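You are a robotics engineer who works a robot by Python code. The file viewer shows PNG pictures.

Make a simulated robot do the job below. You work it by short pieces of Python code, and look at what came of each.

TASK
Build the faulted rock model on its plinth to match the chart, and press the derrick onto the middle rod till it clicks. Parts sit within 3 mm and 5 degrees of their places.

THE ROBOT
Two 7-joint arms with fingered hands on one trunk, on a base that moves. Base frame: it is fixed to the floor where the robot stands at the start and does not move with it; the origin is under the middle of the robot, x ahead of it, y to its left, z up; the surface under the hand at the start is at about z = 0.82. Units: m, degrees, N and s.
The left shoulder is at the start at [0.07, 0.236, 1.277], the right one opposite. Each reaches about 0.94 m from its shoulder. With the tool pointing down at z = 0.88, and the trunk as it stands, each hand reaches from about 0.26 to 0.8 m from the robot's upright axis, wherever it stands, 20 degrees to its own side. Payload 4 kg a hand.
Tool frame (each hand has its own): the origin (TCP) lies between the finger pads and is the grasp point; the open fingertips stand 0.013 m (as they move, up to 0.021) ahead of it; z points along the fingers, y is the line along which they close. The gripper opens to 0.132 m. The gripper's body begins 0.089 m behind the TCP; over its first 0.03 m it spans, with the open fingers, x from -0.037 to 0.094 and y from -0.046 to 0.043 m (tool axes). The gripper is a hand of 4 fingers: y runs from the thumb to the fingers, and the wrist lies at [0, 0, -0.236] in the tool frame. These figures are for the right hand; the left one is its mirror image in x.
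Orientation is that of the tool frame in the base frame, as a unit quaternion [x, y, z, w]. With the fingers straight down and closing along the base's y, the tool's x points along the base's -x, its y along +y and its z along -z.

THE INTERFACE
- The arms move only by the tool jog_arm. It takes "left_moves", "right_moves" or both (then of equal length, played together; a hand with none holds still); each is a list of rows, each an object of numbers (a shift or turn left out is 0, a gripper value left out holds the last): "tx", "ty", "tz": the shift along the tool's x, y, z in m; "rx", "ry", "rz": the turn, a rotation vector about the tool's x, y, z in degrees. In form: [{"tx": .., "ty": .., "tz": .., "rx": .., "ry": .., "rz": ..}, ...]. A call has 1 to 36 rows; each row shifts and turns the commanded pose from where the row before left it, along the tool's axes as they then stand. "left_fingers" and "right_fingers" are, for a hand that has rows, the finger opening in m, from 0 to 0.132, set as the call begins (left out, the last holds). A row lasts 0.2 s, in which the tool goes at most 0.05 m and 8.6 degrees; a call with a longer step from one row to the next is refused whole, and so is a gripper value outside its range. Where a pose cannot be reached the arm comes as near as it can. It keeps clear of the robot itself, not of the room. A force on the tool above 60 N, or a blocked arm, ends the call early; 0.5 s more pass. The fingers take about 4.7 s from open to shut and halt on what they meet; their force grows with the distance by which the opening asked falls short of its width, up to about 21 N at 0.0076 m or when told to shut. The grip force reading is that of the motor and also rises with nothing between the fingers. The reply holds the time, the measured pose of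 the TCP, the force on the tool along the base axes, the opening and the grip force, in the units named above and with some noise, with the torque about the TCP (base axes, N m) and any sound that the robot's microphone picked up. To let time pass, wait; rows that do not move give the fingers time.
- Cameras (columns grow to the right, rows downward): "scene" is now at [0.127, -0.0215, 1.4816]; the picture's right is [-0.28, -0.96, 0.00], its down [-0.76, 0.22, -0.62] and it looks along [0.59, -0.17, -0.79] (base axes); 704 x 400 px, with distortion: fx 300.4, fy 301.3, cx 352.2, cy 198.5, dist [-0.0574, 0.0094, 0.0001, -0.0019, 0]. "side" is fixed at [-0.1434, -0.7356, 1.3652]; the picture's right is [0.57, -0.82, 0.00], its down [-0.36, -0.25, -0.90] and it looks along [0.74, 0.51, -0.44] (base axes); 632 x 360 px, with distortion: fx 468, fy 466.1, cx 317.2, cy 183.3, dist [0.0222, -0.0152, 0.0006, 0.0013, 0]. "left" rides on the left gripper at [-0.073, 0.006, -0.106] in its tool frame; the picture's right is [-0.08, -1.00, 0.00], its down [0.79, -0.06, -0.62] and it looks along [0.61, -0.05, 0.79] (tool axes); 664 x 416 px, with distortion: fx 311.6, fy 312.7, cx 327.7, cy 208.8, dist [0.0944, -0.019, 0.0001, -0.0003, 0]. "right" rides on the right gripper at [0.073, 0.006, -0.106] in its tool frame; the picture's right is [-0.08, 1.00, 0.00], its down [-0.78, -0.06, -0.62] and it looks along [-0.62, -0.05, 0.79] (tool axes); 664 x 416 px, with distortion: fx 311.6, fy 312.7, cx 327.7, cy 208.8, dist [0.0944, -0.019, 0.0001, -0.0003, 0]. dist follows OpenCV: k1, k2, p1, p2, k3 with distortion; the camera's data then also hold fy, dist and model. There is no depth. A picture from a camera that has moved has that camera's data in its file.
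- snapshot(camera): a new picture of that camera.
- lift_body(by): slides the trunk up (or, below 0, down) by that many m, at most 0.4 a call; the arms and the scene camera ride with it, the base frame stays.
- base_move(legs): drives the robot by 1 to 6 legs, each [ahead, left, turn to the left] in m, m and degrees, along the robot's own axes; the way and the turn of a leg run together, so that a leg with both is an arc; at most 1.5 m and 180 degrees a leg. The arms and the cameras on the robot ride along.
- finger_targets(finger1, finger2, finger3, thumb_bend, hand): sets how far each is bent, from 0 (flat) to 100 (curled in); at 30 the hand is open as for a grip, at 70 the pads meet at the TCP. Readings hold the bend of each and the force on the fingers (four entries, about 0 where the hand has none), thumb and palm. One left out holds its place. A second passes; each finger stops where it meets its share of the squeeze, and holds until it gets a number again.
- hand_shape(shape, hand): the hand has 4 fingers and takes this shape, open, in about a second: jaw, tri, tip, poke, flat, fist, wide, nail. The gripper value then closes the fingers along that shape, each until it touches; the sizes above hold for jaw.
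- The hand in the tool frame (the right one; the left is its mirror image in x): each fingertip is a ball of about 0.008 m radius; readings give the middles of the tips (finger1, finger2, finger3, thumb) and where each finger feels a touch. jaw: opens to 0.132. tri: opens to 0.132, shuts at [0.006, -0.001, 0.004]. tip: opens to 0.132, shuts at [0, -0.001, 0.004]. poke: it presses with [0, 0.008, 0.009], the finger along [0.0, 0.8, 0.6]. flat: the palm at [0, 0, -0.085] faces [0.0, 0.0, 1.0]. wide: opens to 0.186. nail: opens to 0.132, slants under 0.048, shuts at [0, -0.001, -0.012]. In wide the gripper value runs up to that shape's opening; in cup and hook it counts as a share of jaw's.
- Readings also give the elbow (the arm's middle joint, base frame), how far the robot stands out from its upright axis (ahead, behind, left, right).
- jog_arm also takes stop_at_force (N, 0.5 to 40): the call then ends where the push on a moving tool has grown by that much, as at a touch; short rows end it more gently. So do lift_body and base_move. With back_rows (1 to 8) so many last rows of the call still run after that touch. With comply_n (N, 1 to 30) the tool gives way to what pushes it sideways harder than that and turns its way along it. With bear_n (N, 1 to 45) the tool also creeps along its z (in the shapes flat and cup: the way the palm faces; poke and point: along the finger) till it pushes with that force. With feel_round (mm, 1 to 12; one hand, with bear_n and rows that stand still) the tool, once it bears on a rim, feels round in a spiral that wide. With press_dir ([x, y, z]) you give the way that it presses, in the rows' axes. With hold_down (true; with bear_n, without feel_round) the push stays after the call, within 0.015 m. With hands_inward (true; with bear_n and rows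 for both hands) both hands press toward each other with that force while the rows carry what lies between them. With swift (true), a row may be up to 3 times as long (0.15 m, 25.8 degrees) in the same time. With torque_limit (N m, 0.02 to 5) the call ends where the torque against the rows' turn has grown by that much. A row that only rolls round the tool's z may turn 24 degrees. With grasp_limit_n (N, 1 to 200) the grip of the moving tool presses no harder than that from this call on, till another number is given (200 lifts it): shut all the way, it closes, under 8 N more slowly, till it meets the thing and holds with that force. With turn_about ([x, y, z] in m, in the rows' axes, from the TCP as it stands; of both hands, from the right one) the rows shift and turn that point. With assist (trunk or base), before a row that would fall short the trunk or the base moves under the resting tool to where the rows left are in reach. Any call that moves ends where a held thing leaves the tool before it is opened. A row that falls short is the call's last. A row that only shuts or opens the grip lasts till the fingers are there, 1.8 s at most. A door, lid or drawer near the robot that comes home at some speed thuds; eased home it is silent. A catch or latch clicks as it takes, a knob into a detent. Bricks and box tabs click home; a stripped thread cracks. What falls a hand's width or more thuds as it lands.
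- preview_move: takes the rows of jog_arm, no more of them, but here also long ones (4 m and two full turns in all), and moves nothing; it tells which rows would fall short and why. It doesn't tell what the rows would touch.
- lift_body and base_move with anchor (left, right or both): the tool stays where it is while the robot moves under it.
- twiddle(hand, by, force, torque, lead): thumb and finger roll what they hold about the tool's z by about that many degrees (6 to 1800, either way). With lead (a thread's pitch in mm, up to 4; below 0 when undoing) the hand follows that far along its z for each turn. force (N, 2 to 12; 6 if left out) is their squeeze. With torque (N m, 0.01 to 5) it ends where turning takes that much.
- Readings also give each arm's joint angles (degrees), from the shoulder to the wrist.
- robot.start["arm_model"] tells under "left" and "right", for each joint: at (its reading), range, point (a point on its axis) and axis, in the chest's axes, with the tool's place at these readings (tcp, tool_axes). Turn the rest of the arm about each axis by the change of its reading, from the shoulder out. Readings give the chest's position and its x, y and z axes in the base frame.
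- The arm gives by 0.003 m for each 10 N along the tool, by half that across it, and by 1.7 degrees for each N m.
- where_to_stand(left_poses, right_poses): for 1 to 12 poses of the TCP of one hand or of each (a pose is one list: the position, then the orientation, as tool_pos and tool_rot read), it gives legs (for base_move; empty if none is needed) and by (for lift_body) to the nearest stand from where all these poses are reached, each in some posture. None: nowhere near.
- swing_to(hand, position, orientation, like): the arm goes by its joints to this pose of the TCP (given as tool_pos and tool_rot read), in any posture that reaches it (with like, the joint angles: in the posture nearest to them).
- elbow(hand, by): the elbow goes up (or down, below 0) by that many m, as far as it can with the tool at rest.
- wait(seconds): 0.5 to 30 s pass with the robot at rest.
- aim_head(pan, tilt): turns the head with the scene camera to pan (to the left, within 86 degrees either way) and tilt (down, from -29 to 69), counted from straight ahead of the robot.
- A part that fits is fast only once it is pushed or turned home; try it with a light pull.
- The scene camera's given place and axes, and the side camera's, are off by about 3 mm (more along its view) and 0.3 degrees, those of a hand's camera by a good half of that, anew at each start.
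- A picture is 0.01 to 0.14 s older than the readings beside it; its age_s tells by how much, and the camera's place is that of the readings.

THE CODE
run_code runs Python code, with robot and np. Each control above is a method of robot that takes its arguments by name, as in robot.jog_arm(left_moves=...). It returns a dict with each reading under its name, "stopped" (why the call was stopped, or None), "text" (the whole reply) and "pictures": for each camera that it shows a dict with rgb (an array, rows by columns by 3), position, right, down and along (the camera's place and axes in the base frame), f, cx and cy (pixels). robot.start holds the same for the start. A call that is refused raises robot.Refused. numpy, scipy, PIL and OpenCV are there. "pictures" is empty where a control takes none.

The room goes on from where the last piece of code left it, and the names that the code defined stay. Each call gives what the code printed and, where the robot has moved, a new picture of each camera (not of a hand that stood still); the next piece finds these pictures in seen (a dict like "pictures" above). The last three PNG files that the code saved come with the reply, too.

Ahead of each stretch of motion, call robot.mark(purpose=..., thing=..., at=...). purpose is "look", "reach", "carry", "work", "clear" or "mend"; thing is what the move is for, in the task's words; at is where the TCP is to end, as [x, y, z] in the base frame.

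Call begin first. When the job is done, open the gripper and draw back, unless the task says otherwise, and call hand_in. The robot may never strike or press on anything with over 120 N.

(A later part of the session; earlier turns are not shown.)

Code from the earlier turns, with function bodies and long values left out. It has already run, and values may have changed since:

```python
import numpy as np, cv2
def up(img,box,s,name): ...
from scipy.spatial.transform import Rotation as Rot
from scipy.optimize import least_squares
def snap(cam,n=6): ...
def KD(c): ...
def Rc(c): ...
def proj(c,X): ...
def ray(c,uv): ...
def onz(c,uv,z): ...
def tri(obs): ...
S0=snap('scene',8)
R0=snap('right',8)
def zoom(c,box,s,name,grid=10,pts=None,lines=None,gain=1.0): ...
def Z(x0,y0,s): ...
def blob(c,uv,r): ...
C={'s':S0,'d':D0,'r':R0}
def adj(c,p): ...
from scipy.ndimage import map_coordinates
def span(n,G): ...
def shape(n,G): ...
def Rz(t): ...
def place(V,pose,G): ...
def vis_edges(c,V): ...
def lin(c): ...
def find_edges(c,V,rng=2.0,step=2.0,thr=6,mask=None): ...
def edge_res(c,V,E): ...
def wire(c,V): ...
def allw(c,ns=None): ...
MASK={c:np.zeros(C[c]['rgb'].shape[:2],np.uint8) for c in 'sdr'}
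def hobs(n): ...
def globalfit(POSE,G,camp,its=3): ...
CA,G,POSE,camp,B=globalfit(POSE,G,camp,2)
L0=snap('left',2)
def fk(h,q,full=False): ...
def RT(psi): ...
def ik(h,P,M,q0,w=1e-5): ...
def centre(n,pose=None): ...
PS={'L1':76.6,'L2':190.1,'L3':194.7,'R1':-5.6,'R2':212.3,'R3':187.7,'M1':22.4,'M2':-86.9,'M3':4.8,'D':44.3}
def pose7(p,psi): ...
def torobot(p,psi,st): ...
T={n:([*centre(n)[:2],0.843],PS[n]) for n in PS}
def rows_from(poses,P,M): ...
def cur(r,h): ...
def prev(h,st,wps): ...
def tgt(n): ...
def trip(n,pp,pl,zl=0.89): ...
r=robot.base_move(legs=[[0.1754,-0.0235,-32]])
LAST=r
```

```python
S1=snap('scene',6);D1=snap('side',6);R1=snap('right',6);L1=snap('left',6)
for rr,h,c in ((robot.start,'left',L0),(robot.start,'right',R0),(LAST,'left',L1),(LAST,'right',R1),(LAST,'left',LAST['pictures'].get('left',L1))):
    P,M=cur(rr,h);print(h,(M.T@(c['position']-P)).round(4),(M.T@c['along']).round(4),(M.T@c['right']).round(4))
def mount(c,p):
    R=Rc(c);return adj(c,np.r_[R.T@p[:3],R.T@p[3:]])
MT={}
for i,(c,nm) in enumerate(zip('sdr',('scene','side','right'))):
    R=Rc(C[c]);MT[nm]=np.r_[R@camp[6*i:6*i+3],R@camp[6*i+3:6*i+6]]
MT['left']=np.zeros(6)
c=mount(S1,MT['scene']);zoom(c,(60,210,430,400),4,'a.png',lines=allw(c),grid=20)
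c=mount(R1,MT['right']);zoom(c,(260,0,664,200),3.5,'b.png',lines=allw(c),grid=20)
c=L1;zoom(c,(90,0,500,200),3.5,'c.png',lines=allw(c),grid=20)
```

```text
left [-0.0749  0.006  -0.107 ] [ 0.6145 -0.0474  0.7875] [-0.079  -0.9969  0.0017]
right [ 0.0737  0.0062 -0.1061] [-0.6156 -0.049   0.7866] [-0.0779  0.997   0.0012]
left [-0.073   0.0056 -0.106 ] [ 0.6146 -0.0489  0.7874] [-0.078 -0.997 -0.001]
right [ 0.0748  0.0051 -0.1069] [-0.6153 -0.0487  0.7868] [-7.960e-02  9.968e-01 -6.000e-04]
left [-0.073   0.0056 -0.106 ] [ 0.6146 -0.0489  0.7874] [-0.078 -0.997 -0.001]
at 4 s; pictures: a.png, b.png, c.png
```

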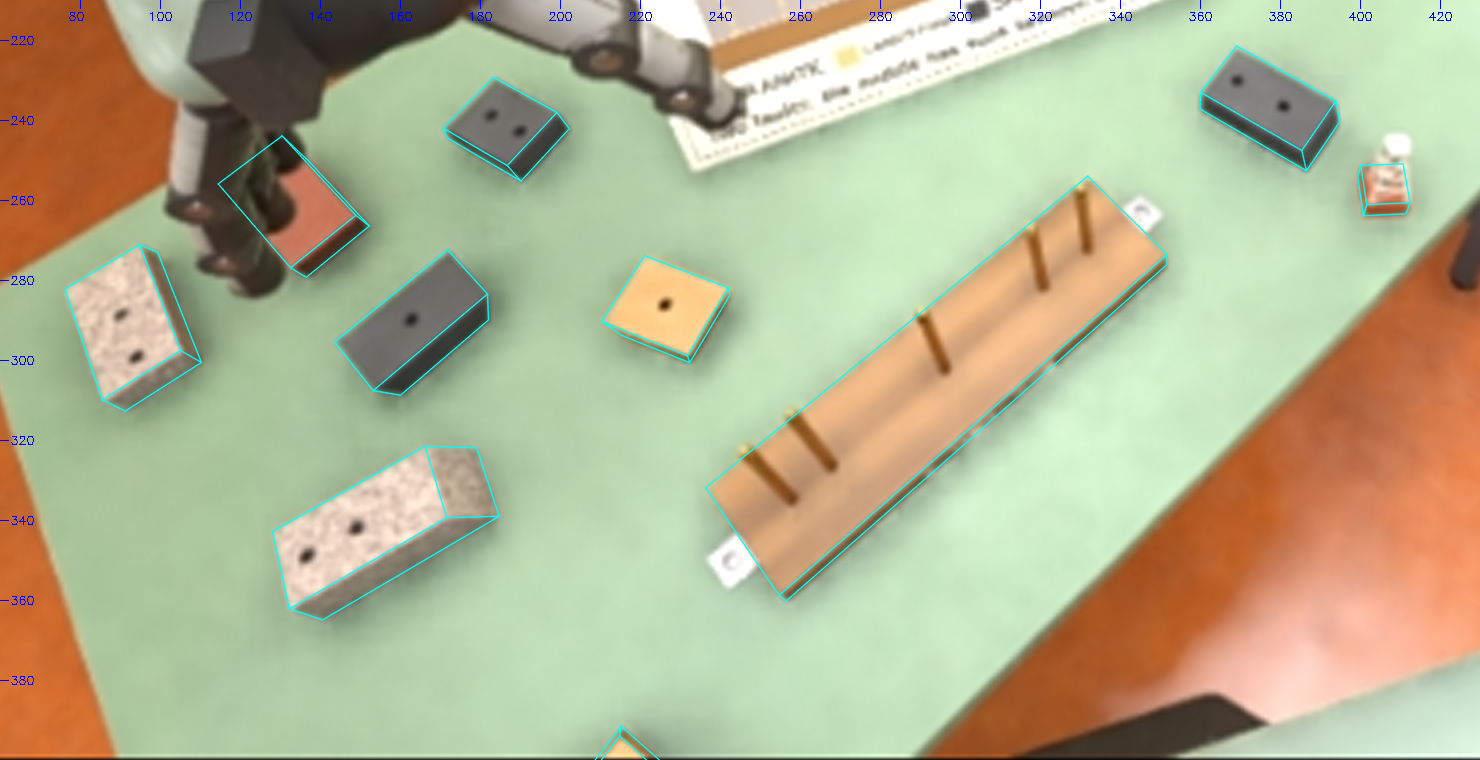

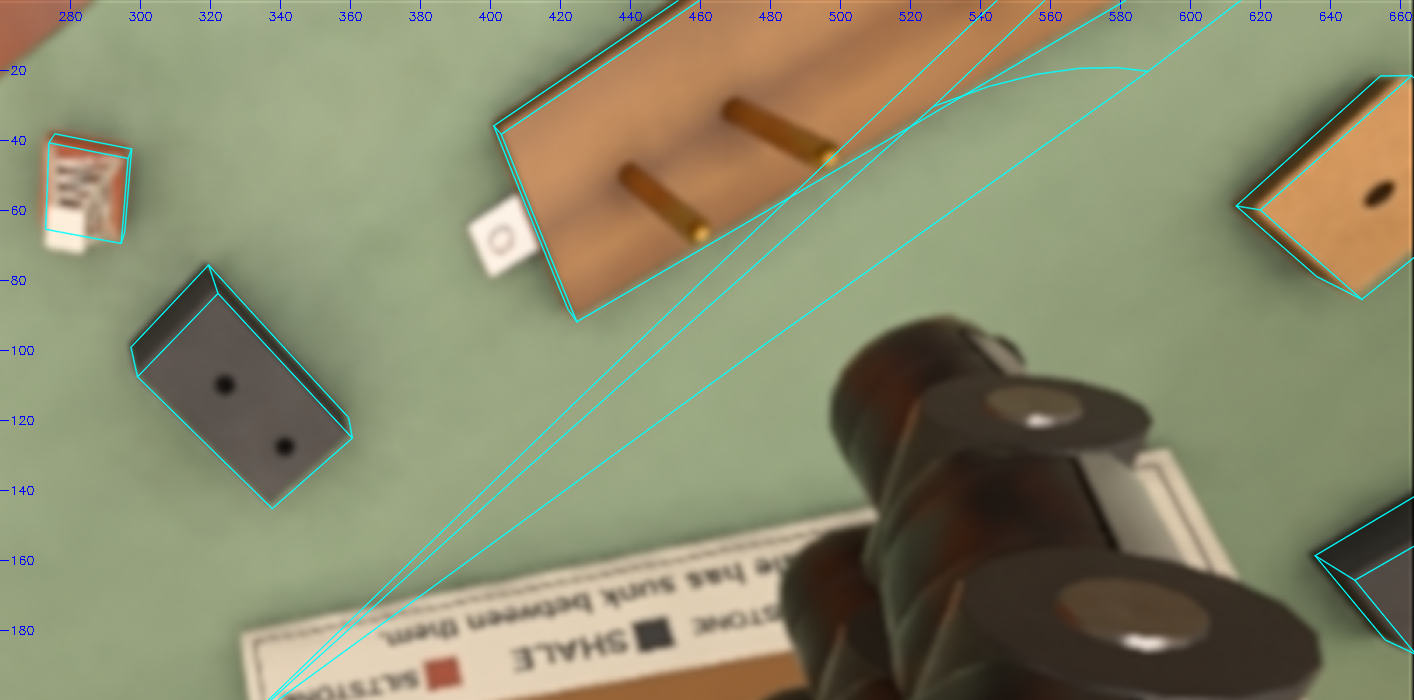

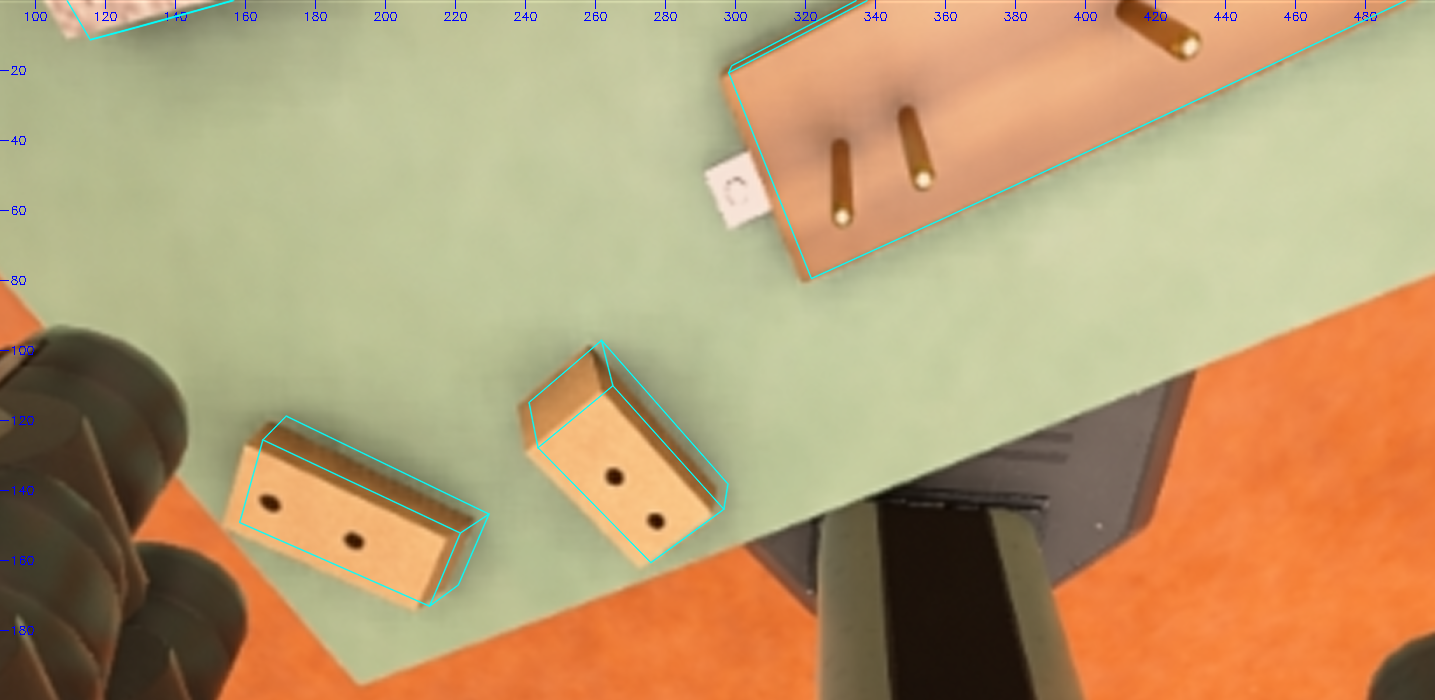

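```python
_proj=proj
def proj(c,X):
    X=np.atleast_2d(np.array(X,float));K,D=KD(c)
    Y=(X-c['position'])@Rc(c).T;z=np.maximum(Y[:,2],1e-3)
    x=Y[:,0]/z;y=Y[:,1]/z;r2=np.minimum(x*x+y*y,2.6)
    k=1+D[0]*r2+D[1]*r2**2
    return np.c_[K[0,0]*(x*k+2*D[2]*x*y+D[3]*(r2+2*x*x))+K[0,2],K[1,1]*(y*k+D[2]*(r2+2*y*y)+2*D[3]*x*y)+K[1,2]]
CT={'left':[],'right':[]}
def logct(r,h,c):
    P,M=cur(r,h);CT[h].append((M.T@(c['position']-P),M.T@Rc(c).T))
for rr,h,c in ((robot.start,'left',L0),(robot.start,'right',R0),(LAST,'left',L1),(LAST,'right',R1)): logct(rr,h,c)
def tool_from(c,h):
    t=np.mean([a for a,b in CT[h]],0);R=Rot.from_matrix([b for a,b in CT[h]]).mean().as_matrix()
    M=Rc(c).T@R.T;return c['position']-M@t,M
def now(h): return tool_from(robot.snapshot(camera=h)['pictures'][h],h)
PSI={'left':-32.,'right':-32.}
def yaw(M,near):
    a=np.degrees(np.arctan2(-M[0,1],M[1,1]));return a+360*round((near-a)/360)
def curve(W,rad):
    W=np.array(W,float);pts=[W[0]]
    for i in range(1,len(W)-1):
        a,b,c=W[i-1],W[i],W[i+1];la=np.linalg.norm((a-b)[:3]);lc=np.linalg.norm((c-b)[:3])
        ra,rc=rad[i-1] if np.ndim(rad)==2 else (rad,rad)
        p=b+(a-b)*min(ra/la,1 if i==1 else .5);q=b+(c-b)*min(rc/lc,1 if i==len(W)-2 else .5)
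        pts+=list(np.linspace(pts[-1],p,20)[1:]);pts+=[(1-t)**2*p+2*t*(1-t)*b+t*t*q for t in np.linspace(0,1,30)[1:]]
    pts+=list(np.linspace(pts[-1],W[-1],20)[1:]);return np.array(pts)
def plan(h,wps,rad=0.04,v=0.042,w=8.0,n=None,Mend=None,start=None):
    P,M=start or now(h);y0=yaw(M,PSI[h]);Q=curve([[*P,y0]]+[list(x) for x in wps],rad)
    d=np.diff(Q,axis=0);s=np.r_[0,np.cumsum(np.maximum(np.linalg.norm(d[:,:3],axis=1)/v,abs(d[:,3])/w)+1e-9)]
    prof=lambda n:np.minimum(1,np.minimum(np.arange(1,n+1),np.arange(n,0,-1))/2.6)
    if n is None:
        n=1
        while prof(n).sum()<s[-1]: n+=1
    u=np.cumsum(prof(n));u=u/u[-1]
    X=np.stack([np.interp(u*s[-1],s,Q[:,k]) for k in range(4)],1)
    e0=Rot.from_matrix(RT(y0).T@M).as_rotvec();e1=np.zeros(3) if Mend is None else Rot.from_matrix(RT(X[-1,3]).T@Mend).as_rotvec()
    poses=[(x[:3],RT(x[3])@Rot.from_rotvec(e0*(1-t)+e1*t).as_matrix()) for x,t in zip(X,u)]
    return rows_from(poses,P,M),X
def tell(r,h):
    c=r['pictures'].get(h) or robot.snapshot(camera=h)['pictures'][h];logct(r,h,c);P,M=tool_from(c,h);PSI[h]=yaw(M,PSI[h])
    print(f"t={r['time']} stop={r['stopped']} {h} P={P.round(4)} yaw={PSI[h]:.2f} lean={np.degrees(M[:2,2]).round(2)} F={r[h+'_contact_force']} T={r[h+'_ft_torque']} gap={r[h+'_finger_gap']} grip={r[h+'_finger_force']} ff={r[h+'_finger forces']} q={r[h+'_joint angles']}")
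    for l in r['text'].split('\n'):
        if not l.startswith(('left_','right_','time','trunk','robot x','stands','chest','head')): print('   |',l)
def go(h,wps,fingers=None,rad=0.04,v=0.042,w=8.0,n=None,Mend=None,extra=0,start=None,**kw):
    global LAST
    rows,X=plan(h,wps,rad,v,w,n,Mend,start)
    pv=robot.preview_move(**{h+'_moves':rows})['text']
    if not pv.startswith('every row'): print(pv);raise RuntimeError('not in reach')
    if fingers is not None: kw[h+'_fingers']=fingers
    r=robot.jog_arm(**{h+'_moves':rows+[{'tx':0.}]*extra},**kw);PSI[h]=X[-1,3] if r['stopped'] is None else PSI[h];LAST=r;tell(r,h);return r
UG={'L1':-0.084,'L2':-0.089,'L3':-0.093,'R1':0.086,'R2':0.089,'R3':0.091,'M1':0.001,'M2':0.0,'M3':-0.002,'D':0}
def gp(n,pose=None): return place(np.array([[UG[n],0,0]]),POSE[n] if pose is None else pose,G)[0][:2]
g=gp('L1');robot.mark(purpose='reach',thing='left granite block',at=[*map(float,g),0.85])
r=go('left',[[*g,0.97,70],[*g,0.905,76.5]],fingers=0.072,rad=[[.12,.055]])
print(r['left_fingertips'],list(r['pictures']),g)
```

```text
t=8.6 stop=None left P=[0.7049 0.0348 0.905 ] yaw=76.43 lean=[ 0.1  -0.28] F=[-0.6, 1.4, 0.0] T=[-0.02, -0.05, 0.01] gap=0.0728 grip=0.1 ff=[0.0, 0.0, 0.0, 0.0, 0.0, 0.1] q=[91.9, 67.1, -123.6, 111.6, -59.4, -10.7, -30.4]
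   | left joints allow a turn about the tool's z of: [140.0, -200.0]
[[-0.0233, 0.0439, 0.0066], [-0.0001, 0.0444, 0.0058], [0.0233, 0.0432, 0.0064], [-0.0002, -0.045, 0.0036]] [] [0.70667252 0.0342574 ]
at 9 s; pictures: scene, left, side
```

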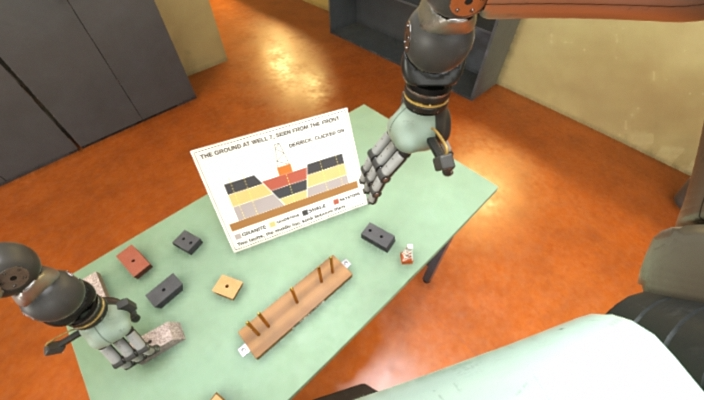

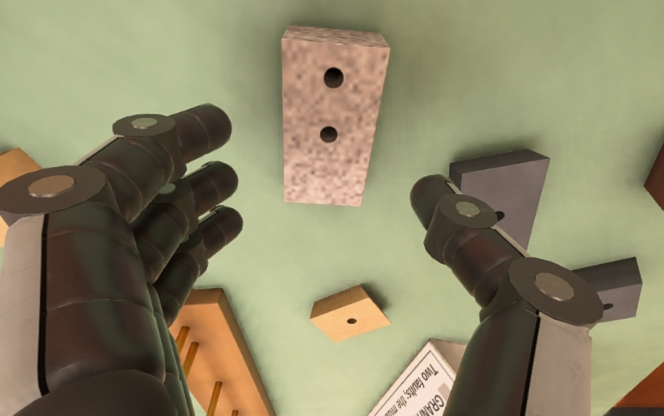

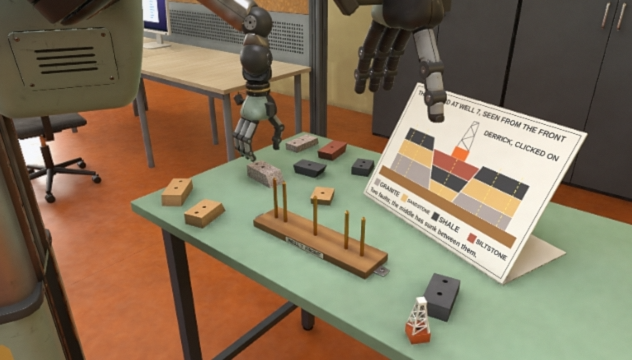

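```python
import time
LA=snap('left',4);S2=snap('scene',6)
def poly(shape_,*ps):
    m=np.zeros(shape_,np.uint8)
    for p in ps: cv2.fillPoly(m,[np.int32(p)],1)
    return m
HS=(416,664)
ML132=poly(HS,[[0,150],[40,110],[100,86],[150,105],[182,210],[195,416],[0,416]],[[475,175],[540,172],[600,290],[590,416],[435,416]])
ML72=poly(HS,[[0,165],[70,155],[110,110],[215,96],[240,120],[250,225],[205,290],[178,330],[205,416],[0,416]],[[403,190],[430,167],[460,180],[510,215],[540,255],[610,300],[600,416],[440,416],[470,310],[418,250]])
MR132=ML132[:,::-1].copy();MR72=np.roll(ML72[:,::-1],-9,1)|ML72[:,::-1];MR132=np.roll(MR132,-20,1)|MR132
RODU=lambda G:[G['r1'],G['r2'],0,G['r4'],G['r5']]
RODH=[0.100,0.100,0.093,0.0875,0.0875]
def prof1(img,pp,n,s):
    d=np.array([-n[1],n[0]]);q=pp[None,None]+s[:,None,None]*n+np.array([-.6,0,.6])[None,:,None]*d
    return np.stack([map_coordinates(img[...,ch],[q[...,1],q[...,0]],order=1).mean(1) for ch in range(3)],1)
def edge1(img,pp,n,rng,thr=5,sign=0):
    s=np.arange(-rng-.75,rng+.76,.25);pr=prof1(img,pp,n,s);df_=(pr[6:]-pr[:-6])/1.5
    gr=np.linalg.norm(df_,axis=1) if sign==0 else np.clip(sign*df_.sum(1)/1.7,0,None);ss=s[3:-3];i=gr.argmax()
    if i<1 or i>len(gr)-2 or gr[i]<thr: return None
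    w=np.clip(gr-0.75*gr[i],0,None)*(abs(ss-ss[i])<1.6);return (w*ss).sum()/w.sum()
def inside(c,p,m,mask):
    H,W=c['rgb'].shape[:2]
    return m<p[0]<W-1-m and m<p[1]<H-1-m and (mask is None or not mask[int(round(p[1])),int(round(p[0]))])
def find_hole(c,X,R=np.eye(3),mask=None,rh=0.0045,info=False):
    a=np.linspace(0,2*np.pi,32,endpoint=False);ring=lambda r:proj(c,X+np.c_[np.cos(a),np.sin(a),0*a]@R.T*r)
    p0=proj(c,X)[0];q=ring(rh);rad=np.linalg.norm(q-p0,axis=1).max()
    if not inside(c,p0,rad*1.5+6,mask) or not all(inside(c,x,1,mask) for x in q): return None
    try: b=blob(c,p0,max(rad*1.35,rad+1.3))
    except Exception: return None
    if not np.all(np.isfinite(b)) or np.linalg.norm(b-p0)>max(2.,rad): return None
    if rad<4.5: return (b,0) if info else b
    sh=b-p0;r=rh
    for it in range(3):
        q=ring(r)+sh;t=np.roll(q,-1,0)-np.roll(q,1,0);n=np.c_[t[:,1],-t[:,0]];n/=np.linalg.norm(n,axis=1,keepdims=True);n*=np.sign(((q-q.mean(0))*n).sum(1))[:,None]
        dr=((ring(r+1e-4)+sh-q)*n).sum(1)/1e-4
        o=[edge1(lin(c),x,m,2.5 if it==0 else 1.5,3,1) for x,m in zip(q,n)];ok=np.array([x is not None for x in o])
        if ok.sum()<18: return None
        o=np.array([x for x in o if x is not None]);A=np.c_[n[ok],dr[ok]*1e-3]
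        s=least_squares(lambda x:A@x-o,np.zeros(3),loss='cauchy',f_scale=.25).x;sh=sh+s[:2];r+=s[2]*1e-3
    return (p0+sh,r) if info else p0+sh
def find_rod(c,B,z0,z1,mask=None,rr=0.0035):
    out=[];L=np.linalg.norm(np.diff(proj(c,[B+[0,0,z0],B+[0,0,z1]]),axis=0))
    if L<4 or z1<=z0: return np.zeros((0,6))
    for z in np.linspace(z0,z1,int(min(12,L/2))):
        X=B+[0,0,z];p=proj(c,X)[0];d=proj(c,X+[0,0,1e-3])[0]-p;d/=np.linalg.norm(d);n=np.array([-d[1],d[0]])
        e=np.cross(X-c['position'],[0,0,1]);e/=np.linalg.norm(e);w=abs((proj(c,X+e*rr)[0]-p)@n)
        if not(inside(c,p+n*w,4,mask) and inside(c,p-n*w,4,mask)): continue
        rg=min(2.5,max(1.25,.8*w));rg=round(rg*4)/4
        a=edge1(lin(c),p+n*w,n,rg);b=edge1(lin(c),p-n*w,n,rg)
        if a is None or b is None: continue
        out.append((z,*(p+n*(a+b)/2),*n,rr*(2*w+a-b)/w))
    return np.array(out).reshape(-1,6)
ALL=list(POSE)
VIEWS=[dict(c=S0,cam='scene',ns=ALL,mask=MASK['s']),dict(c=D1,cam='side',ns=ALL,mask=MASK['d']&~poly((360,632),[[280,110],[310,110],[310,150],[280,150]])),dict(c=R0,cam='right',ns=ALL,mask=MASK['r']),
 dict(c=S2,cam='scene',ns=['L3','M1','M2','M3','P','R3'],mask=None),dict(c=S1,cam='scene',ns=['L1','R1'],mask=None),dict(c=R1,cam='right',ns=['R3','P','M1'],mask=MR132),
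 dict(c=L1,cam='left',ns=['L2','R2','P'],mask=ML132),dict(c=LA,cam='left',ns=['L1','M1','M2','L3','P'],mask=ML72,rmask=ML72)]
CAMS=['scene','side','right','left']
def measure(v,rng):
    c=mount(v['c'],MT[v['cam']]);v['E']={};v['H']={};v['R']=[]
    for n in v['ns']:
        V,h=shape(n,G);V=place(V,POSE[n],G);h=place(h,POSE[n],G)
        size=np.ptp(proj(c,V),axis=0).max()
        v['E'][n]=find_edges(c,V,rng=rng,step=max(2,min(size,400)/25),mask=v['mask'])
        v['H'][n]=[] if n in'PD' else [(i,u) for i,u in ((i,find_hole(c,x,mask=v['mask'])) for i,x in enumerate(h)) if u is not None]
    if 'P' in v['ns']:
        h=place(shape('P',G)[1],POSE['P'],G)
        v['R']=[find_rod(c,h[i],v.get('rz',[0]*5)[i]+0.01,RODH[i]-0.01,v.get('rmask')) for i in range(5)]
def ba(views=None,verbose=True):
    global G,POSE,MT
    views=views or VIEWS;gk=list(G);ns=list(POSE);g0=np.array([G[k] for k in gk]);a=24+len(gk)
    p=np.r_[np.concatenate([MT[c] for c in CAMS]),g0,np.concatenate([POSE[n] for n in ns])]
    un=lambda p:(dict(zip(CAMS,p[:24].reshape(4,6))),dict(zip(gk,p[24:a])),dict(zip(ns,p[a:].reshape(-1,3))))
    def f(p,by=False):
        mt,g,ps=un(p);r=[];B=[];W={n:[place(x,ps[n],g) for x in shape(n,g)] for n in ns}
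        for v in views:
            c=mount(v['c'],mt[v['cam']]);X=[];U=[];N=[];S=[];K=[]
            for n in v['ns']:
                V,h=W[n];E=v['E'][n];i=E[:,0].astype(int);j=E[:,1].astype(int)
                X.append(V[i]+E[:,2:3]*(V[j]-V[i]));U.append(E[:,3:5]);N.append(E[:,5:7]);S+=[.45]*len(E);K+=[0]*len(E)
                for i,u in v['H'][n]: X.append([h[i]]*2);U.append([u]*2);N.append(np.eye(2));S+=[.12]*2;K+=[1]*2
            for i,E in enumerate(v['R']):
                X.append(W['P'][1][i]+E[:,:1]*[0,0,1]);U.append(E[:,1:3]);N.append(E[:,3:5]);S+=[.25]*len(E);K+=[2]*len(E)
            e=((proj(c,np.vstack(X))-np.vstack(U))*np.vstack(N)).sum(1);r.append(e/np.array(S));K=np.array(K)
            if by: B.append((v['cam'],[(int((K==k).sum()),round(float(np.median(abs(e[K==k]))*1.48),2)) for k in range(3) if (K==k).any()]))
        for i,s in enumerate((1,1,.6,.6)): r+=[p[6*i:6*i+3]/(np.array([.003,.003,.004])*s),p[6*i+3:6*i+6]/np.radians(.3*s)]
        r.append((p[24:a]-g0)/np.array([.03 if k in('sL','sR') else .003 for k in gk]))
        return B if by else np.concatenate(r)
    s=least_squares(f,p,loss='soft_l1',x_scale=.001,max_nfev=10);MT,G,POSE=un(s.x)
    if verbose:
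        for b in f(s.x,True): print(b)
        sd=np.sqrt(np.diag(np.linalg.pinv(s.jac.T@s.jac)));m,_,ps=un(sd)
        for c in CAMS: print(c,(MT[c]*[1e3,1e3,1e3,57.3,57.3,57.3]).round(2),'+-',(m[c]*[1e3,1e3,1e3,57.3,57.3,57.3]).round(2))
        print({k:round(float(v)*1000,1) for k,v in G.items()})
        print({n:(*map(float,p[:2].round(4)),float(np.degrees(p[2]).round(2))) for n,p in POSE.items()},ps['P'])
t0=time.time()
for v in VIEWS: measure(v,5 if v['cam']=='left' else 1.75)
ba(verbose=False)
for v in VIEWS: measure(v,2.5 if v['cam']=='left' else 1.5)
ba(verbose=False)
for v in VIEWS: measure(v,1.5)
ba();print(time.time()-t0)
c=mount(LA,MT['left']);zoom(c,(0,0,664,416),2.3,'a.png',lines=allw(c,VIEWS[-1]['ns']),grid=50)
print([find_hole(c,x,info=True) for x in place(shape('L1',G)[1],POSE['L1'],G)])
print([[np.median(E[:,5]).round(4) for E in v['R'] if len(E)] for v in VIEWS])
```

```text
('scene', [(488, 0.22), (30, 0.11), (43, 0.12)])
('side', [(473, 0.18), (28, 0.11), (58, 0.11)])
('right', [(586, 0.2), (18, 0.09), (60, 0.07)])
('scene', [(317, 0.19), (14, 0.07), (29, 0.23)])
('scene', [(145, 0.21), (8, 0.11)])
('right', [(175, 0.25), (4, 0.28), (22, 0.09)])
('left', [(188, 0.16), (8, 0.12), (18, 0.08)])
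('left', [(315, 0.26), (6, 0.07), (4, 0.15)])
scene [-1.68 -0.25  1.93  0.29  0.08  0.04] +- [0.45 1.03 1.22 0.03 0.03 0.02]
side [-1.4  -1.19 -2.68 -0.04  0.01  0.19] +- [0.57 1.42 0.8  0.02 0.03 0.02]
right [ 0.98  1.14 -2.54  0.09 -0.19  0.1 ] +- [0.21 0.95 1.21 0.03 0.02 0.02]
left [ 1.93 -1.96  2.81  0.06  0.12 -0.06] +- [0.3  0.99 1.21 0.05 0.03 0.02]
{'zt': 819.8, 'vF': -24.0, 'vB': 24.0, 'uL': -127.4, 'uR': 133.3, 'fL': -22.7, 'sL': 478.5, 'fR': 29.3, 'sR': 270.6, 'g': 0.8, 'r1': -113.3, 'r2': -85.3, 'r4': 79.4, 'r5': 117.5, 'tL': 33.2, 'tR': 21.7, 'tS': 27.6, 'tH': 23.0, 'tM1': 17.2, 'tM3': 24.8, 'pL': -147.1, 'pR': 153.0, 'pF': -39.7, 'pB': 39.5, 'pT': 17.0, 'dW': 29.7, 'dT': 16.9}
{'L1': (0.6879, -0.046, -103.58), 'L2': (0.5563, 0.0244, 9.96), 'L3': (0.9921, -0.1361, 14.96), 'R1': (1.0362, 0.0805, 174.51), 'R2': (0.4332, 0.0973, 32.12), 'R3': (0.4142, -0.5541, 7.54), 'M1': (0.6992, -0.1629, 202.38), 'M2': (0.8092, -0.0446, 92.83), 'M3': (0.9492, -0.0263, -175.42), 'P': (0.5328, -0.2572, -94.73), 'D': (0.4027, -0.5444, -45.59)} [0.0001312  0.00017359 0.00049093]
5.4425060749053955
[(array([333.16442997,  77.69547097]), np.float64(0.004611880728214754)), (array([328.24054214, 134.22795612]), np.float64(0.004626833607776477))]
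[[np.float64(0.0071), np.float64(0.007), np.float64(0.0069), np.float64(0.0071), np.float64(0.007)], [np.float64(0.007), np.float64(0.0074), np.float64(0.0076), np.float64(0.0075), np.float64(0.0074)], [np.float64(0.0073), np.float64(0.0073), np.float64(0.0072), np.float64(0.0072), np.float64(0.0073)], [np.float64(0.0073), np.float64(0.0073), np.float64(0.0071), np.float64(0.0072), np.float64(0.0071)], [], [np.float64(0.0075), np.float64(0.0075)], [np.float64(0.0073), np.float64(0.0077), np.float64(0.0079)], [np.float64(0.0078), np.float64(0.0075)]]
at 9 s; pictures: a.png
```

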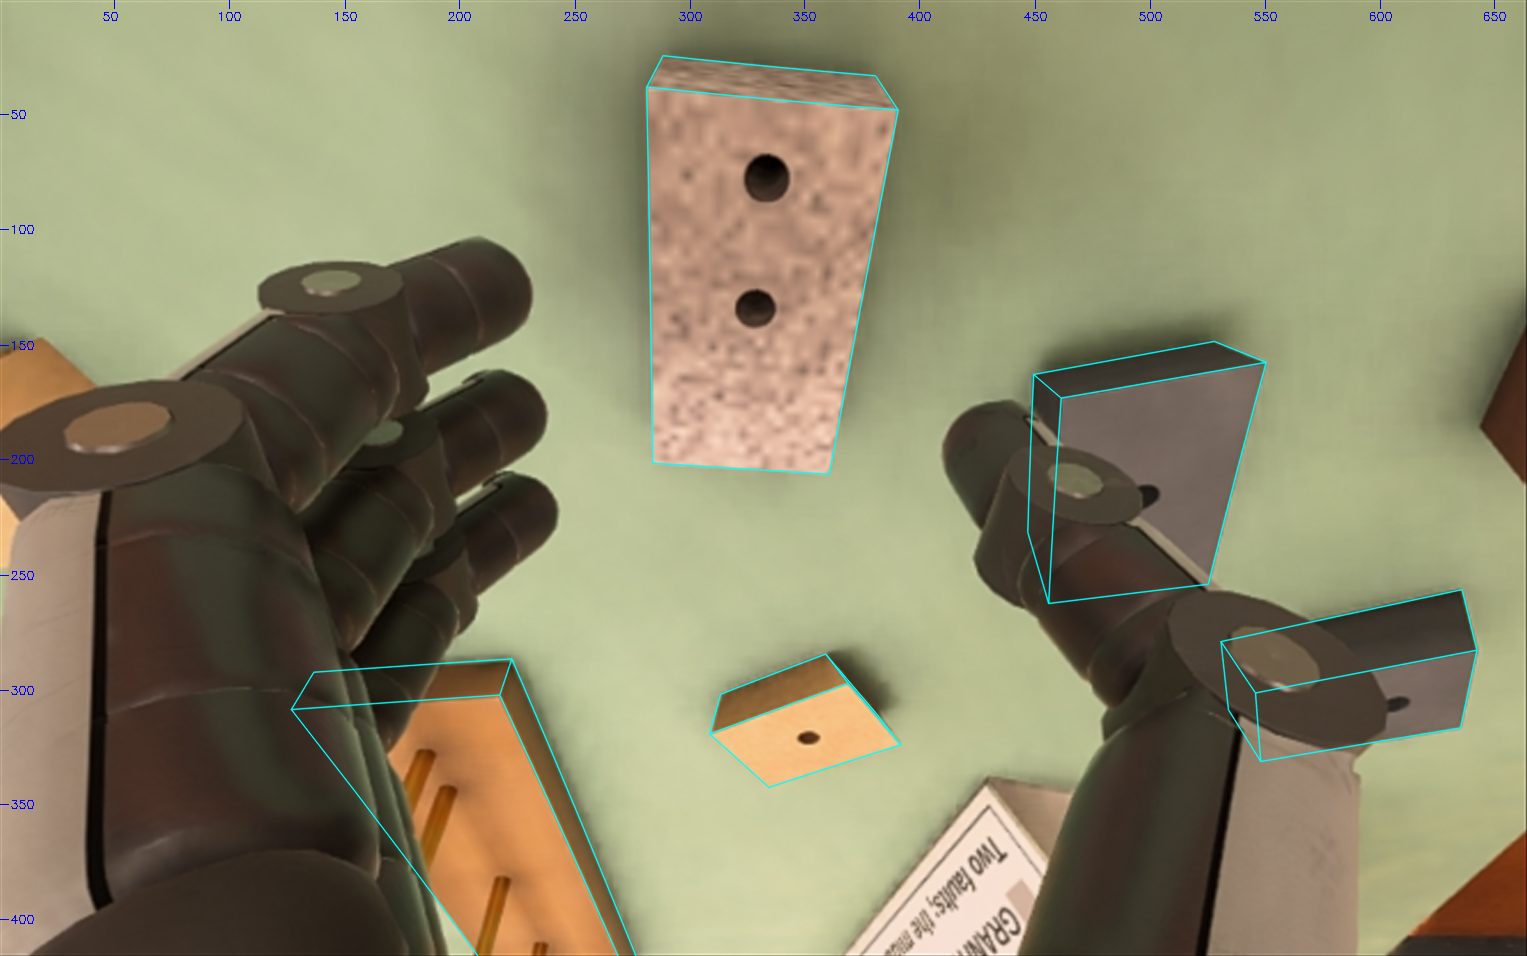

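```python
ZG={'L1':0.026,'L2':0.021,'L3':0.0185,'R1':0.018,'R2':0.021,'R3':0.0185,'M1':0.0165,'M2':0.0185,'M3':0.0195}
def grip(h,w,n=1,**kw):
    global LAST
    r=robot.jog_arm(**{h+'_moves':[{'tx':0.}]*n,h+'_fingers':w},**kw);LAST=r;tell(r,h);print('   tips',r[h+'_fingertips']);return r
g=gp('L1');psi=np.degrees(POSE['L1'][2])+180
robot.mark(purpose='reach',thing='left granite block',at=[*map(float,g),float(G['zt']+ZG['L1'])])
r=go('left',[[*g,G['zt']+ZG['L1'],psi]],v=0.025)
LB=snap('left',2)
r=grip('left',0.036)
print(r['text'])
```

```text
t=10.1 stop=None left P=[0.7098 0.0369 0.846 ] yaw=76.39 lean=[0.15 0.37] F=[0.6, 0.3, 0.2] T=[0.0, 0.03, 0.0] gap=0.0728 grip=0.1 ff=[0.0, 0.0, 0.1, 0.1, 0.0, 0.0] q=[81.7, 62.9, -121.6, 103.8, -52.8, -12.7, -33.9]
   | left joints allow a turn about the tool's z of: [140.0, -210.0]
t=11.3 stop=None left P=[0.7078 0.0354 0.8459] yaw=76.36 lean=[-0.    0.39] F=[-0.5, -0.2, -0.3] T=[0.01, 0.05, 0.01] gap=0.0436 grip=20.9 ff=[6.1, 6.0, 5.9, 0.0, 17.4, 0.0] q=[81.6, 62.8, -121.6, 103.7, -52.8, -12.6, -33.9]
   | left joints allow a turn about the tool's z of: [140.0, -210.0]
   tips [[-0.0228, 0.029, 0.0045], [0.0004, 0.03, 0.0056], [0.0226, 0.0297, 0.0046], [0.0, -0.03, 0.0038]]
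time: 11.3
left_tool_pos: [0.7071, 0.0357, 0.8461]
left_tool_rot: [-0.618, 0.786, 0.003, 0.002]
left_contact_force: [-0.5, -0.2, -0.3]
left_mean force: [-0.33, -0.26, 0.3]
left_ft_torque: [0.01, 0.05, 0.01]
left_finger_gap: 0.0436
left_finger_force: 20.9
left_shape: jaw
left_bend: [57.0, 57.0, 57.0, 57.0]
left_finger forces: [6.1, 6.0, 5.9, 0.0, 17.4, 0.0]
left_fingertips: [[-0.0228, 0.029, 0.0045], [0.0004, 0.03, 0.0056], [0.0226, 0.0297, 0.0046], [0.0, -0.03, 0.0038]]
left_touch: [[-0.0228, 0.0244, 0.0043], [0.0002, 0.024, 0.005], [0.023, 0.0237, 0.0049], [0.0007, -0.0239, 0.0033]]
left_joint angles: [81.6, 62.8, -121.6, 103.7, -52.8, -12.6, -33.9]
left_elbow: [0.6476, 0.2503, 1.3339]
right_tool_pos: [0.4175, -0.4796, 1.1963]
right_tool_rot: [0.274, 0.962, 0.0, -0.001]
right_contact_force: [0.2, -0.4, -0.4]
right_mean force: [0.05, -0.1, 0.21]
right_ft_torque: [0.02, -0.03, -0.01]
right_finger_gap: 0.1319
right_finger_force: 0.1
right_shape: jaw
right_bend: [30.0, 30.0, 30.0, 30.0]
right_finger forces: [0.2, 0.1, 0.0, 0.0, 0.0, 0.0]
right_fingertips: [[0.0233, 0.0741, 0.0052], [-0.0005, 0.0741, 0.0048], [-0.0231, 0.0735, 0.0053], [0.0001, -0.0749, 0.0049]]
right_joint angles: [124.9, 45.7, -107.3, 123.7, -83.7, 24.4, 75.7]
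right_elbow: [0.161, -0.6191, 1.5217]
left joints allow a turn about the tool's z of: [140.0, -210.0]
trunk travel left (down, up): [-0.856, 0.084]
robot x, y, heading: [0.1612, -0.0687, -31.9]
stands out: [0.485, 0.288, 0.613, 0.537]
chest position: [0.1622, -0.0702, 1.3771]
chest axes: [[0.8497, -0.5273, -0.0032], [0.5273, 0.8497, -0.0007], [0.0031, -0.0011, 1.0]]
head pan, tilt: [-16.3, 51.7]
at 11 s; pictures: scene, left, side
```

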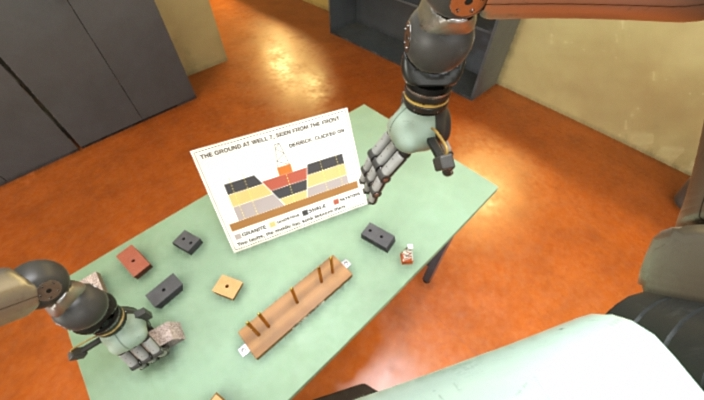

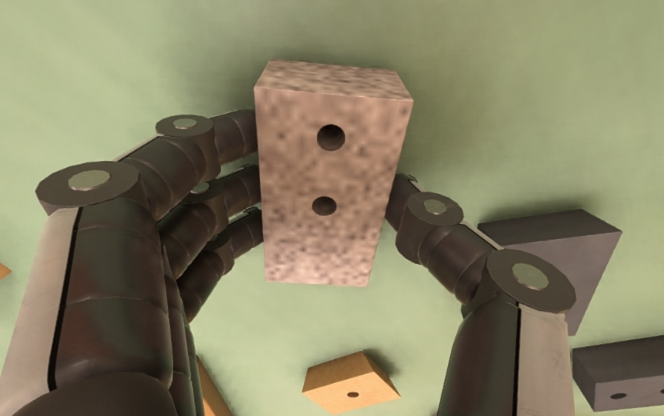

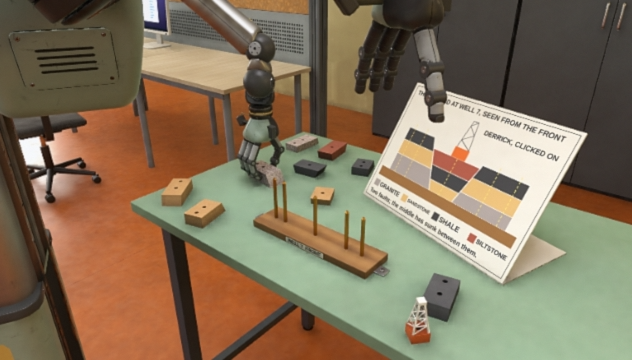

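```python
print(now('left')[0].round(4),tool_from(LA,'left')[0].round(4),g)
ML44=poly(HS,[[20,190],[60,155],[120,155],[150,110],[245,104],[255,245],[205,310],[195,345],[210,416],[0,416]],[[400,168],[465,195],[475,225],[510,245],[580,280],[580,416],[432,416],[455,300],[398,255],[392,215]])
MHOLD={'left':ML44,'right':np.roll(ML44[:,::-1],-9,1)}
def fit6(views,n,P,M,rngs=(6,3,1.5,1.5),prior=(0.004,2.0),show=True):
    "free pose of part n (model frame -> base) from pictures; views: (camera, mask)"
    V,h=shape(n,G);c0=V.mean(0);Pc=P+M@c0;p=np.zeros(6)
    def T(p): m=Rot.from_rotvec(p[3:]).as_matrix()@M;return Pc+p[:3]-m@c0,m
    for rg in rngs:
        t,m=T(p);Es=[];Hs=[]
        for c,mask in views:
            W=V@m.T+t;size=np.ptp(proj(c,W),axis=0).max()
            Es.append(find_edges(c,W,rng=rg if size>70 else min(rg,2),step=max(2,size/40),mask=mask))
            Hs.append([] if n=='D' else [(i,u) for i,u in ((i,find_hole(c,m@x+t,m,mask)) for i,x in enumerate(h)) if u is not None])
        def f(p):
            t,m=T(p);r=[]
            for (c,_),E,H in zip(views,Es,Hs): r+=[edge_res(c,V@m.T+t,E)/.45]+[(proj(c,m@h[i]+t)[0]-u)/.12 for i,u in H]
            return np.concatenate(r+[p[:3]/prior[0],p[3:]/np.radians(prior[1])])
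        s=least_squares(f,p,loss='soft_l1',x_scale=[.001]*3+[.02]*3);p=s.x
    t,m=T(p);sd=np.sqrt(np.diag(np.linalg.pinv(s.jac.T@s.jac)))
    if show: print(n,'fit: n',[len(E) for E in Es],[len(H) for H in Hs],'med',np.median(abs(s.fun)).round(2),'moved',(p*([1e3]*3+[57.3]*3)).round(2),'sd',(sd*([1e3]*3+[57.3]*3)).round(2),'lean',np.degrees(m[:2,2]).round(2))
    return t,m
def flat(n,pose=None,z=0):
    p=POSE[n] if pose is None else pose;return np.array([p[0],p[1],G['zt']+z]),Rz(p[2])
def goal(n): return flat(n,POSE['P'],G['pT']+(span(n,G)[0] if n!='D' else span('M3',G)[1]))
IH={}
def inhand(h,n,init=None,name='a.png',others=(),k=3):
    c0=snap(h,k);c=mount(c0,MT[h]);P,M=tool_from(c0,h)
    t,m=init if init is not None else (P+M@IH[h][0],M@IH[h][1])
    t,m=fit6([(c,MHOLD[h])]+[(o,None) for o in others],n,t,m);IH[h]=(M.T@(t-P),M.T@m)
    V,hs=shape(n,G)
    print('  tool',P.round(4),'holes in tool',((hs@IH[h][1].T+IH[h][0])*1e3).round(1).tolist())
    if name:
        hp=place(shape('P',G)[1],POSE['P'],G)
        zoom(c,(130,0,560,416),2.4,name,grid=50,lines=wire(c,V@m.T+t)+allw(c,['P'])+[proj(c,[b,b+[0,0,z]]) for b,z in zip(hp,RODH)],pts=proj(c,hs@m.T+t))
    return c0,t,m
def tool_for(h,n,dz):
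    t,m=goal(n);M=m@IH[h][1].T;return t+[0,0,dz]-M@IH[h][0],M
def clear_h(n): return (RODH[{'L':0,'M':2,'R':3,'D':2}[n[0]]]-(goal(n)[0][2]-G['zt']-G['pT']))
def offs(n,t,m):
    V,hs=shape(n,G);hb=hs*[1,1,0];t0,m0=goal(n);d=((hb@m.T+t)-(hb@m0.T+t0))@m0
    print('  under-holes off (u,v,z mm)',(d*1e3).round(2).tolist(),'rot',np.degrees(Rot.from_matrix(m0.T@m).as_rotvec()).round(2),'tips at',round(clear_h(n)*1e3,1));return d
LC,t,m=inhand('left','L1',flat('L1'),name=None)
P,M=tool_for('left','L1',clear_h('L1')+0.010);ps=yaw(M,85);print(P,ps,np.degrees(M[:2,2]))
robot.mark(purpose='carry',thing='left granite block',at=list(map(float,tool_for('left','L1',0)[0])))
r=go('left',[[*g,P[2]+.008,78],[*P,ps]],rad=[[.10,.09]],Mend=M,v=0.036)
CMD=(P,M)
for i in range(4): time.sleep(.15);print(now('left')[0].round(4))
```

```text
[0.7078 0.0354 0.8459] [0.7046 0.0346 0.9051] [0.70760539 0.03563874]
L1 fit: n [128] [2] med 0.44 moved [ 0.83 -0.71  0.19  0.09  0.21 -0.42] sd [0.05 0.04 0.07 0.08 0.19 0.05] lean [ 0.21 -0.1 ]
  tool [0.7078 0.0354 0.8459] holes in tool [[-29.0, -1.0, -7.2], [-1.0, -0.8, -7.3]]
[ 0.53893032 -0.1731266   0.97263156] 85.64009532841679 [0.15462668 0.31868352]
t=14.7 stop=None left P=[ 0.539  -0.1729  0.9724] yaw=85.64 lean=[-0.1   0.39] F=[0.3, -0.8, -4.5] T=[0.01, -0.01, 0.03] gap=0.0435 grip=20.4 ff=[6.8, 6.6, 6.6, 0.0, 19.8, 0.0] q=[93.3, 28.8, -112.3, 124.6, -71.5, -9.1, 31.3]
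   | left joints allow a turn about the tool's z of: [210.0, -140.0]
[ 0.539  -0.1729  0.9724]
[ 0.539  -0.1729  0.9724]
[ 0.539  -0.1729  0.9724]
[ 0.539  -0.1729  0.9724]
at 15 s; pictures: scene, left, side
```

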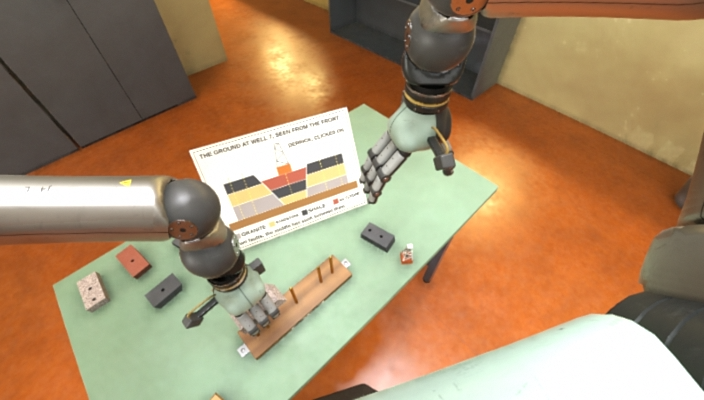

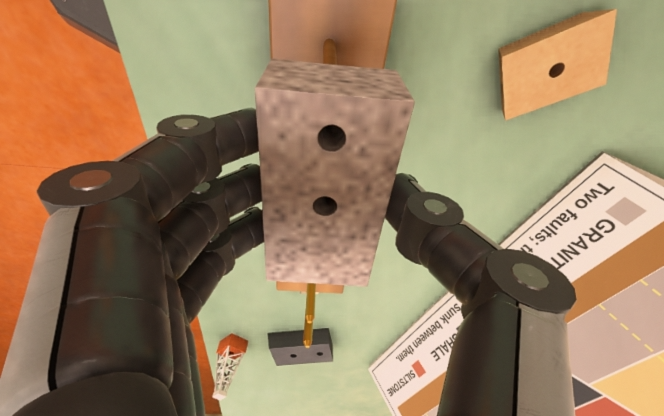

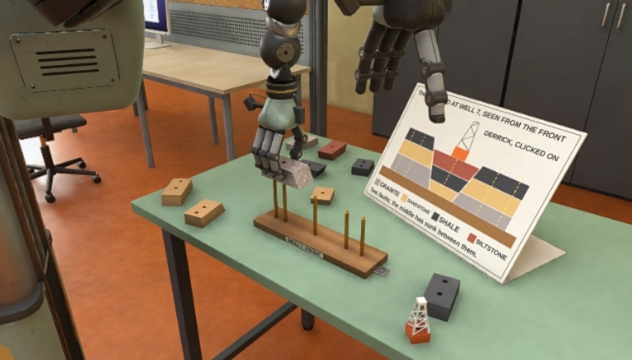

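```python
def hullmask(c,V,grow=6):
    m=np.zeros(c['rgb'].shape[:2],np.uint8);cv2.fillConvexPoly(m,cv2.convexHull(np.int32(proj(c,V))),1);return cv2.dilate(m,np.ones((2*grow+1,)*2,np.uint8))
LD,t,m=inhand('left','L1');offs('L1',t,m)
mk=ML44|hullmask(mount(LD,MT['left']),shape('L1',G)[0]@m.T+t)
v=dict(c=LD,cam='left',ns=['M1','P','R3'],mask=mk,rmask=mk);measure(v,2);VIEWS.append(v);ba()
LD,t,m=inhand('left','L1');offs('L1',t,m)
```

```text
L1 fit: n [130] [2] med 0.38 moved [ 0.26  0.07 -0.    0.38 -0.4   0.05] sd [0.05 0.04 0.07 0.07 0.21 0.05] lean [-0.15 -0.44]
  tool [ 0.539  -0.1729  0.9724] holes in tool [[-29.0, -1.1, -7.4], [-1.0, -1.0, -7.4]]
  under-holes off (u,v,z mm) [[-0.5, 0.22, 109.99], [-0.5, 0.25, 109.77]] rot [0.11 0.45 0.06] tips at 100.0
('scene', [(488, 0.22), (30, 0.11), (43, 0.15)])
('side', [(473, 0.17), (28, 0.11), (58, 0.14)])
('right', [(586, 0.21), (18, 0.1), (60, 0.07)])
('scene', [(317, 0.18), (14, 0.11), (29, 0.2)])
('scene', [(145, 0.2), (8, 0.12)])
('right', [(175, 0.22), (4, 0.14), (22, 0.14)])
('left', [(188, 0.21), (8, 0.14), (18, 0.24)])
('left', [(315, 0.25), (6, 0.07), (4, 0.36)])
('left', [(178, 0.21), (6, 0.15), (16, 0.47)])
scene [-2.37 -0.93  0.66  0.29  0.11  0.01] +- [0.41 1.15 1.36 0.03 0.03 0.01]
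side [-2.01 -3.13 -2.92 -0.06  0.    0.18] +- [0.52 1.59 0.86 0.02 0.03 0.02]
right [ 1.49  2.08 -4.14  0.12 -0.19  0.08] +- [0.17 1.08 1.36 0.02 0.02 0.01]
left [ 1.2  -1.29  2.19 -0.04  0.16  0.01] +- [0.21 1.08 1.36 0.02 0.03 0.02]
{'zt': 821.7, 'vF': -23.9, 'vB': 24.0, 'uL': -127.2, 'uR': 133.4, 'fL': -22.8, 'sL': 478.2, 'fR': 29.2, 'sR': 272.4, 'g': 1.1, 'r1': -113.2, 'r2': -85.2, 'r4': 79.5, 'r5': 117.5, 'tL': 33.0, 'tR': 21.7, 'tS': 27.6, 'tH': 23.1, 'tM1': 17.3, 'tM3': 24.9, 'pL': -146.9, 'pR': 152.9, 'pF': -39.7, 'pB': 39.6, 'pT': 16.9, 'dW': 29.5, 'dT': 16.9}
{'L1': (0.6872, -0.046, -103.64), 'L2': (0.5557, 0.0247, 9.94), 'L3': (0.9909, -0.136, 14.84), 'R1': (1.035, 0.0806, 174.5), 'R2': (0.4326, 0.0975, 32.09), 'R3': (0.4137, -0.5534, 7.57), 'M1': (0.6985, -0.1623, 202.41), 'M2': (0.8081, -0.0443, 92.83), 'M3': (0.9479, -0.0261, -175.42), 'P': (0.5323, -0.2567, -94.7), 'D': (0.4024, -0.5438, -45.53)} [1.01054696e-04 9.75777365e-05 4.07039284e-04]
L1 fit: n [133] [2] med 0.44 moved [-0.65 -0.03  1.62 -0.07  0.07 -0.02] sd [0.05 0.04 0.07 0.07 0.22 0.05] lean [-0.08 -0.37]
  tool [ 0.539  -0.1729  0.9724] holes in tool [[-28.8, -0.5, -8.7], [-0.8, -0.3, -8.7]]
  under-holes off (u,v,z mm) [[0.12, 0.16, 109.68], [0.12, 0.16, 109.49]] rot [0.05 0.38 0.01] tips at 100.0
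at 15 s; pictures: a.png
```

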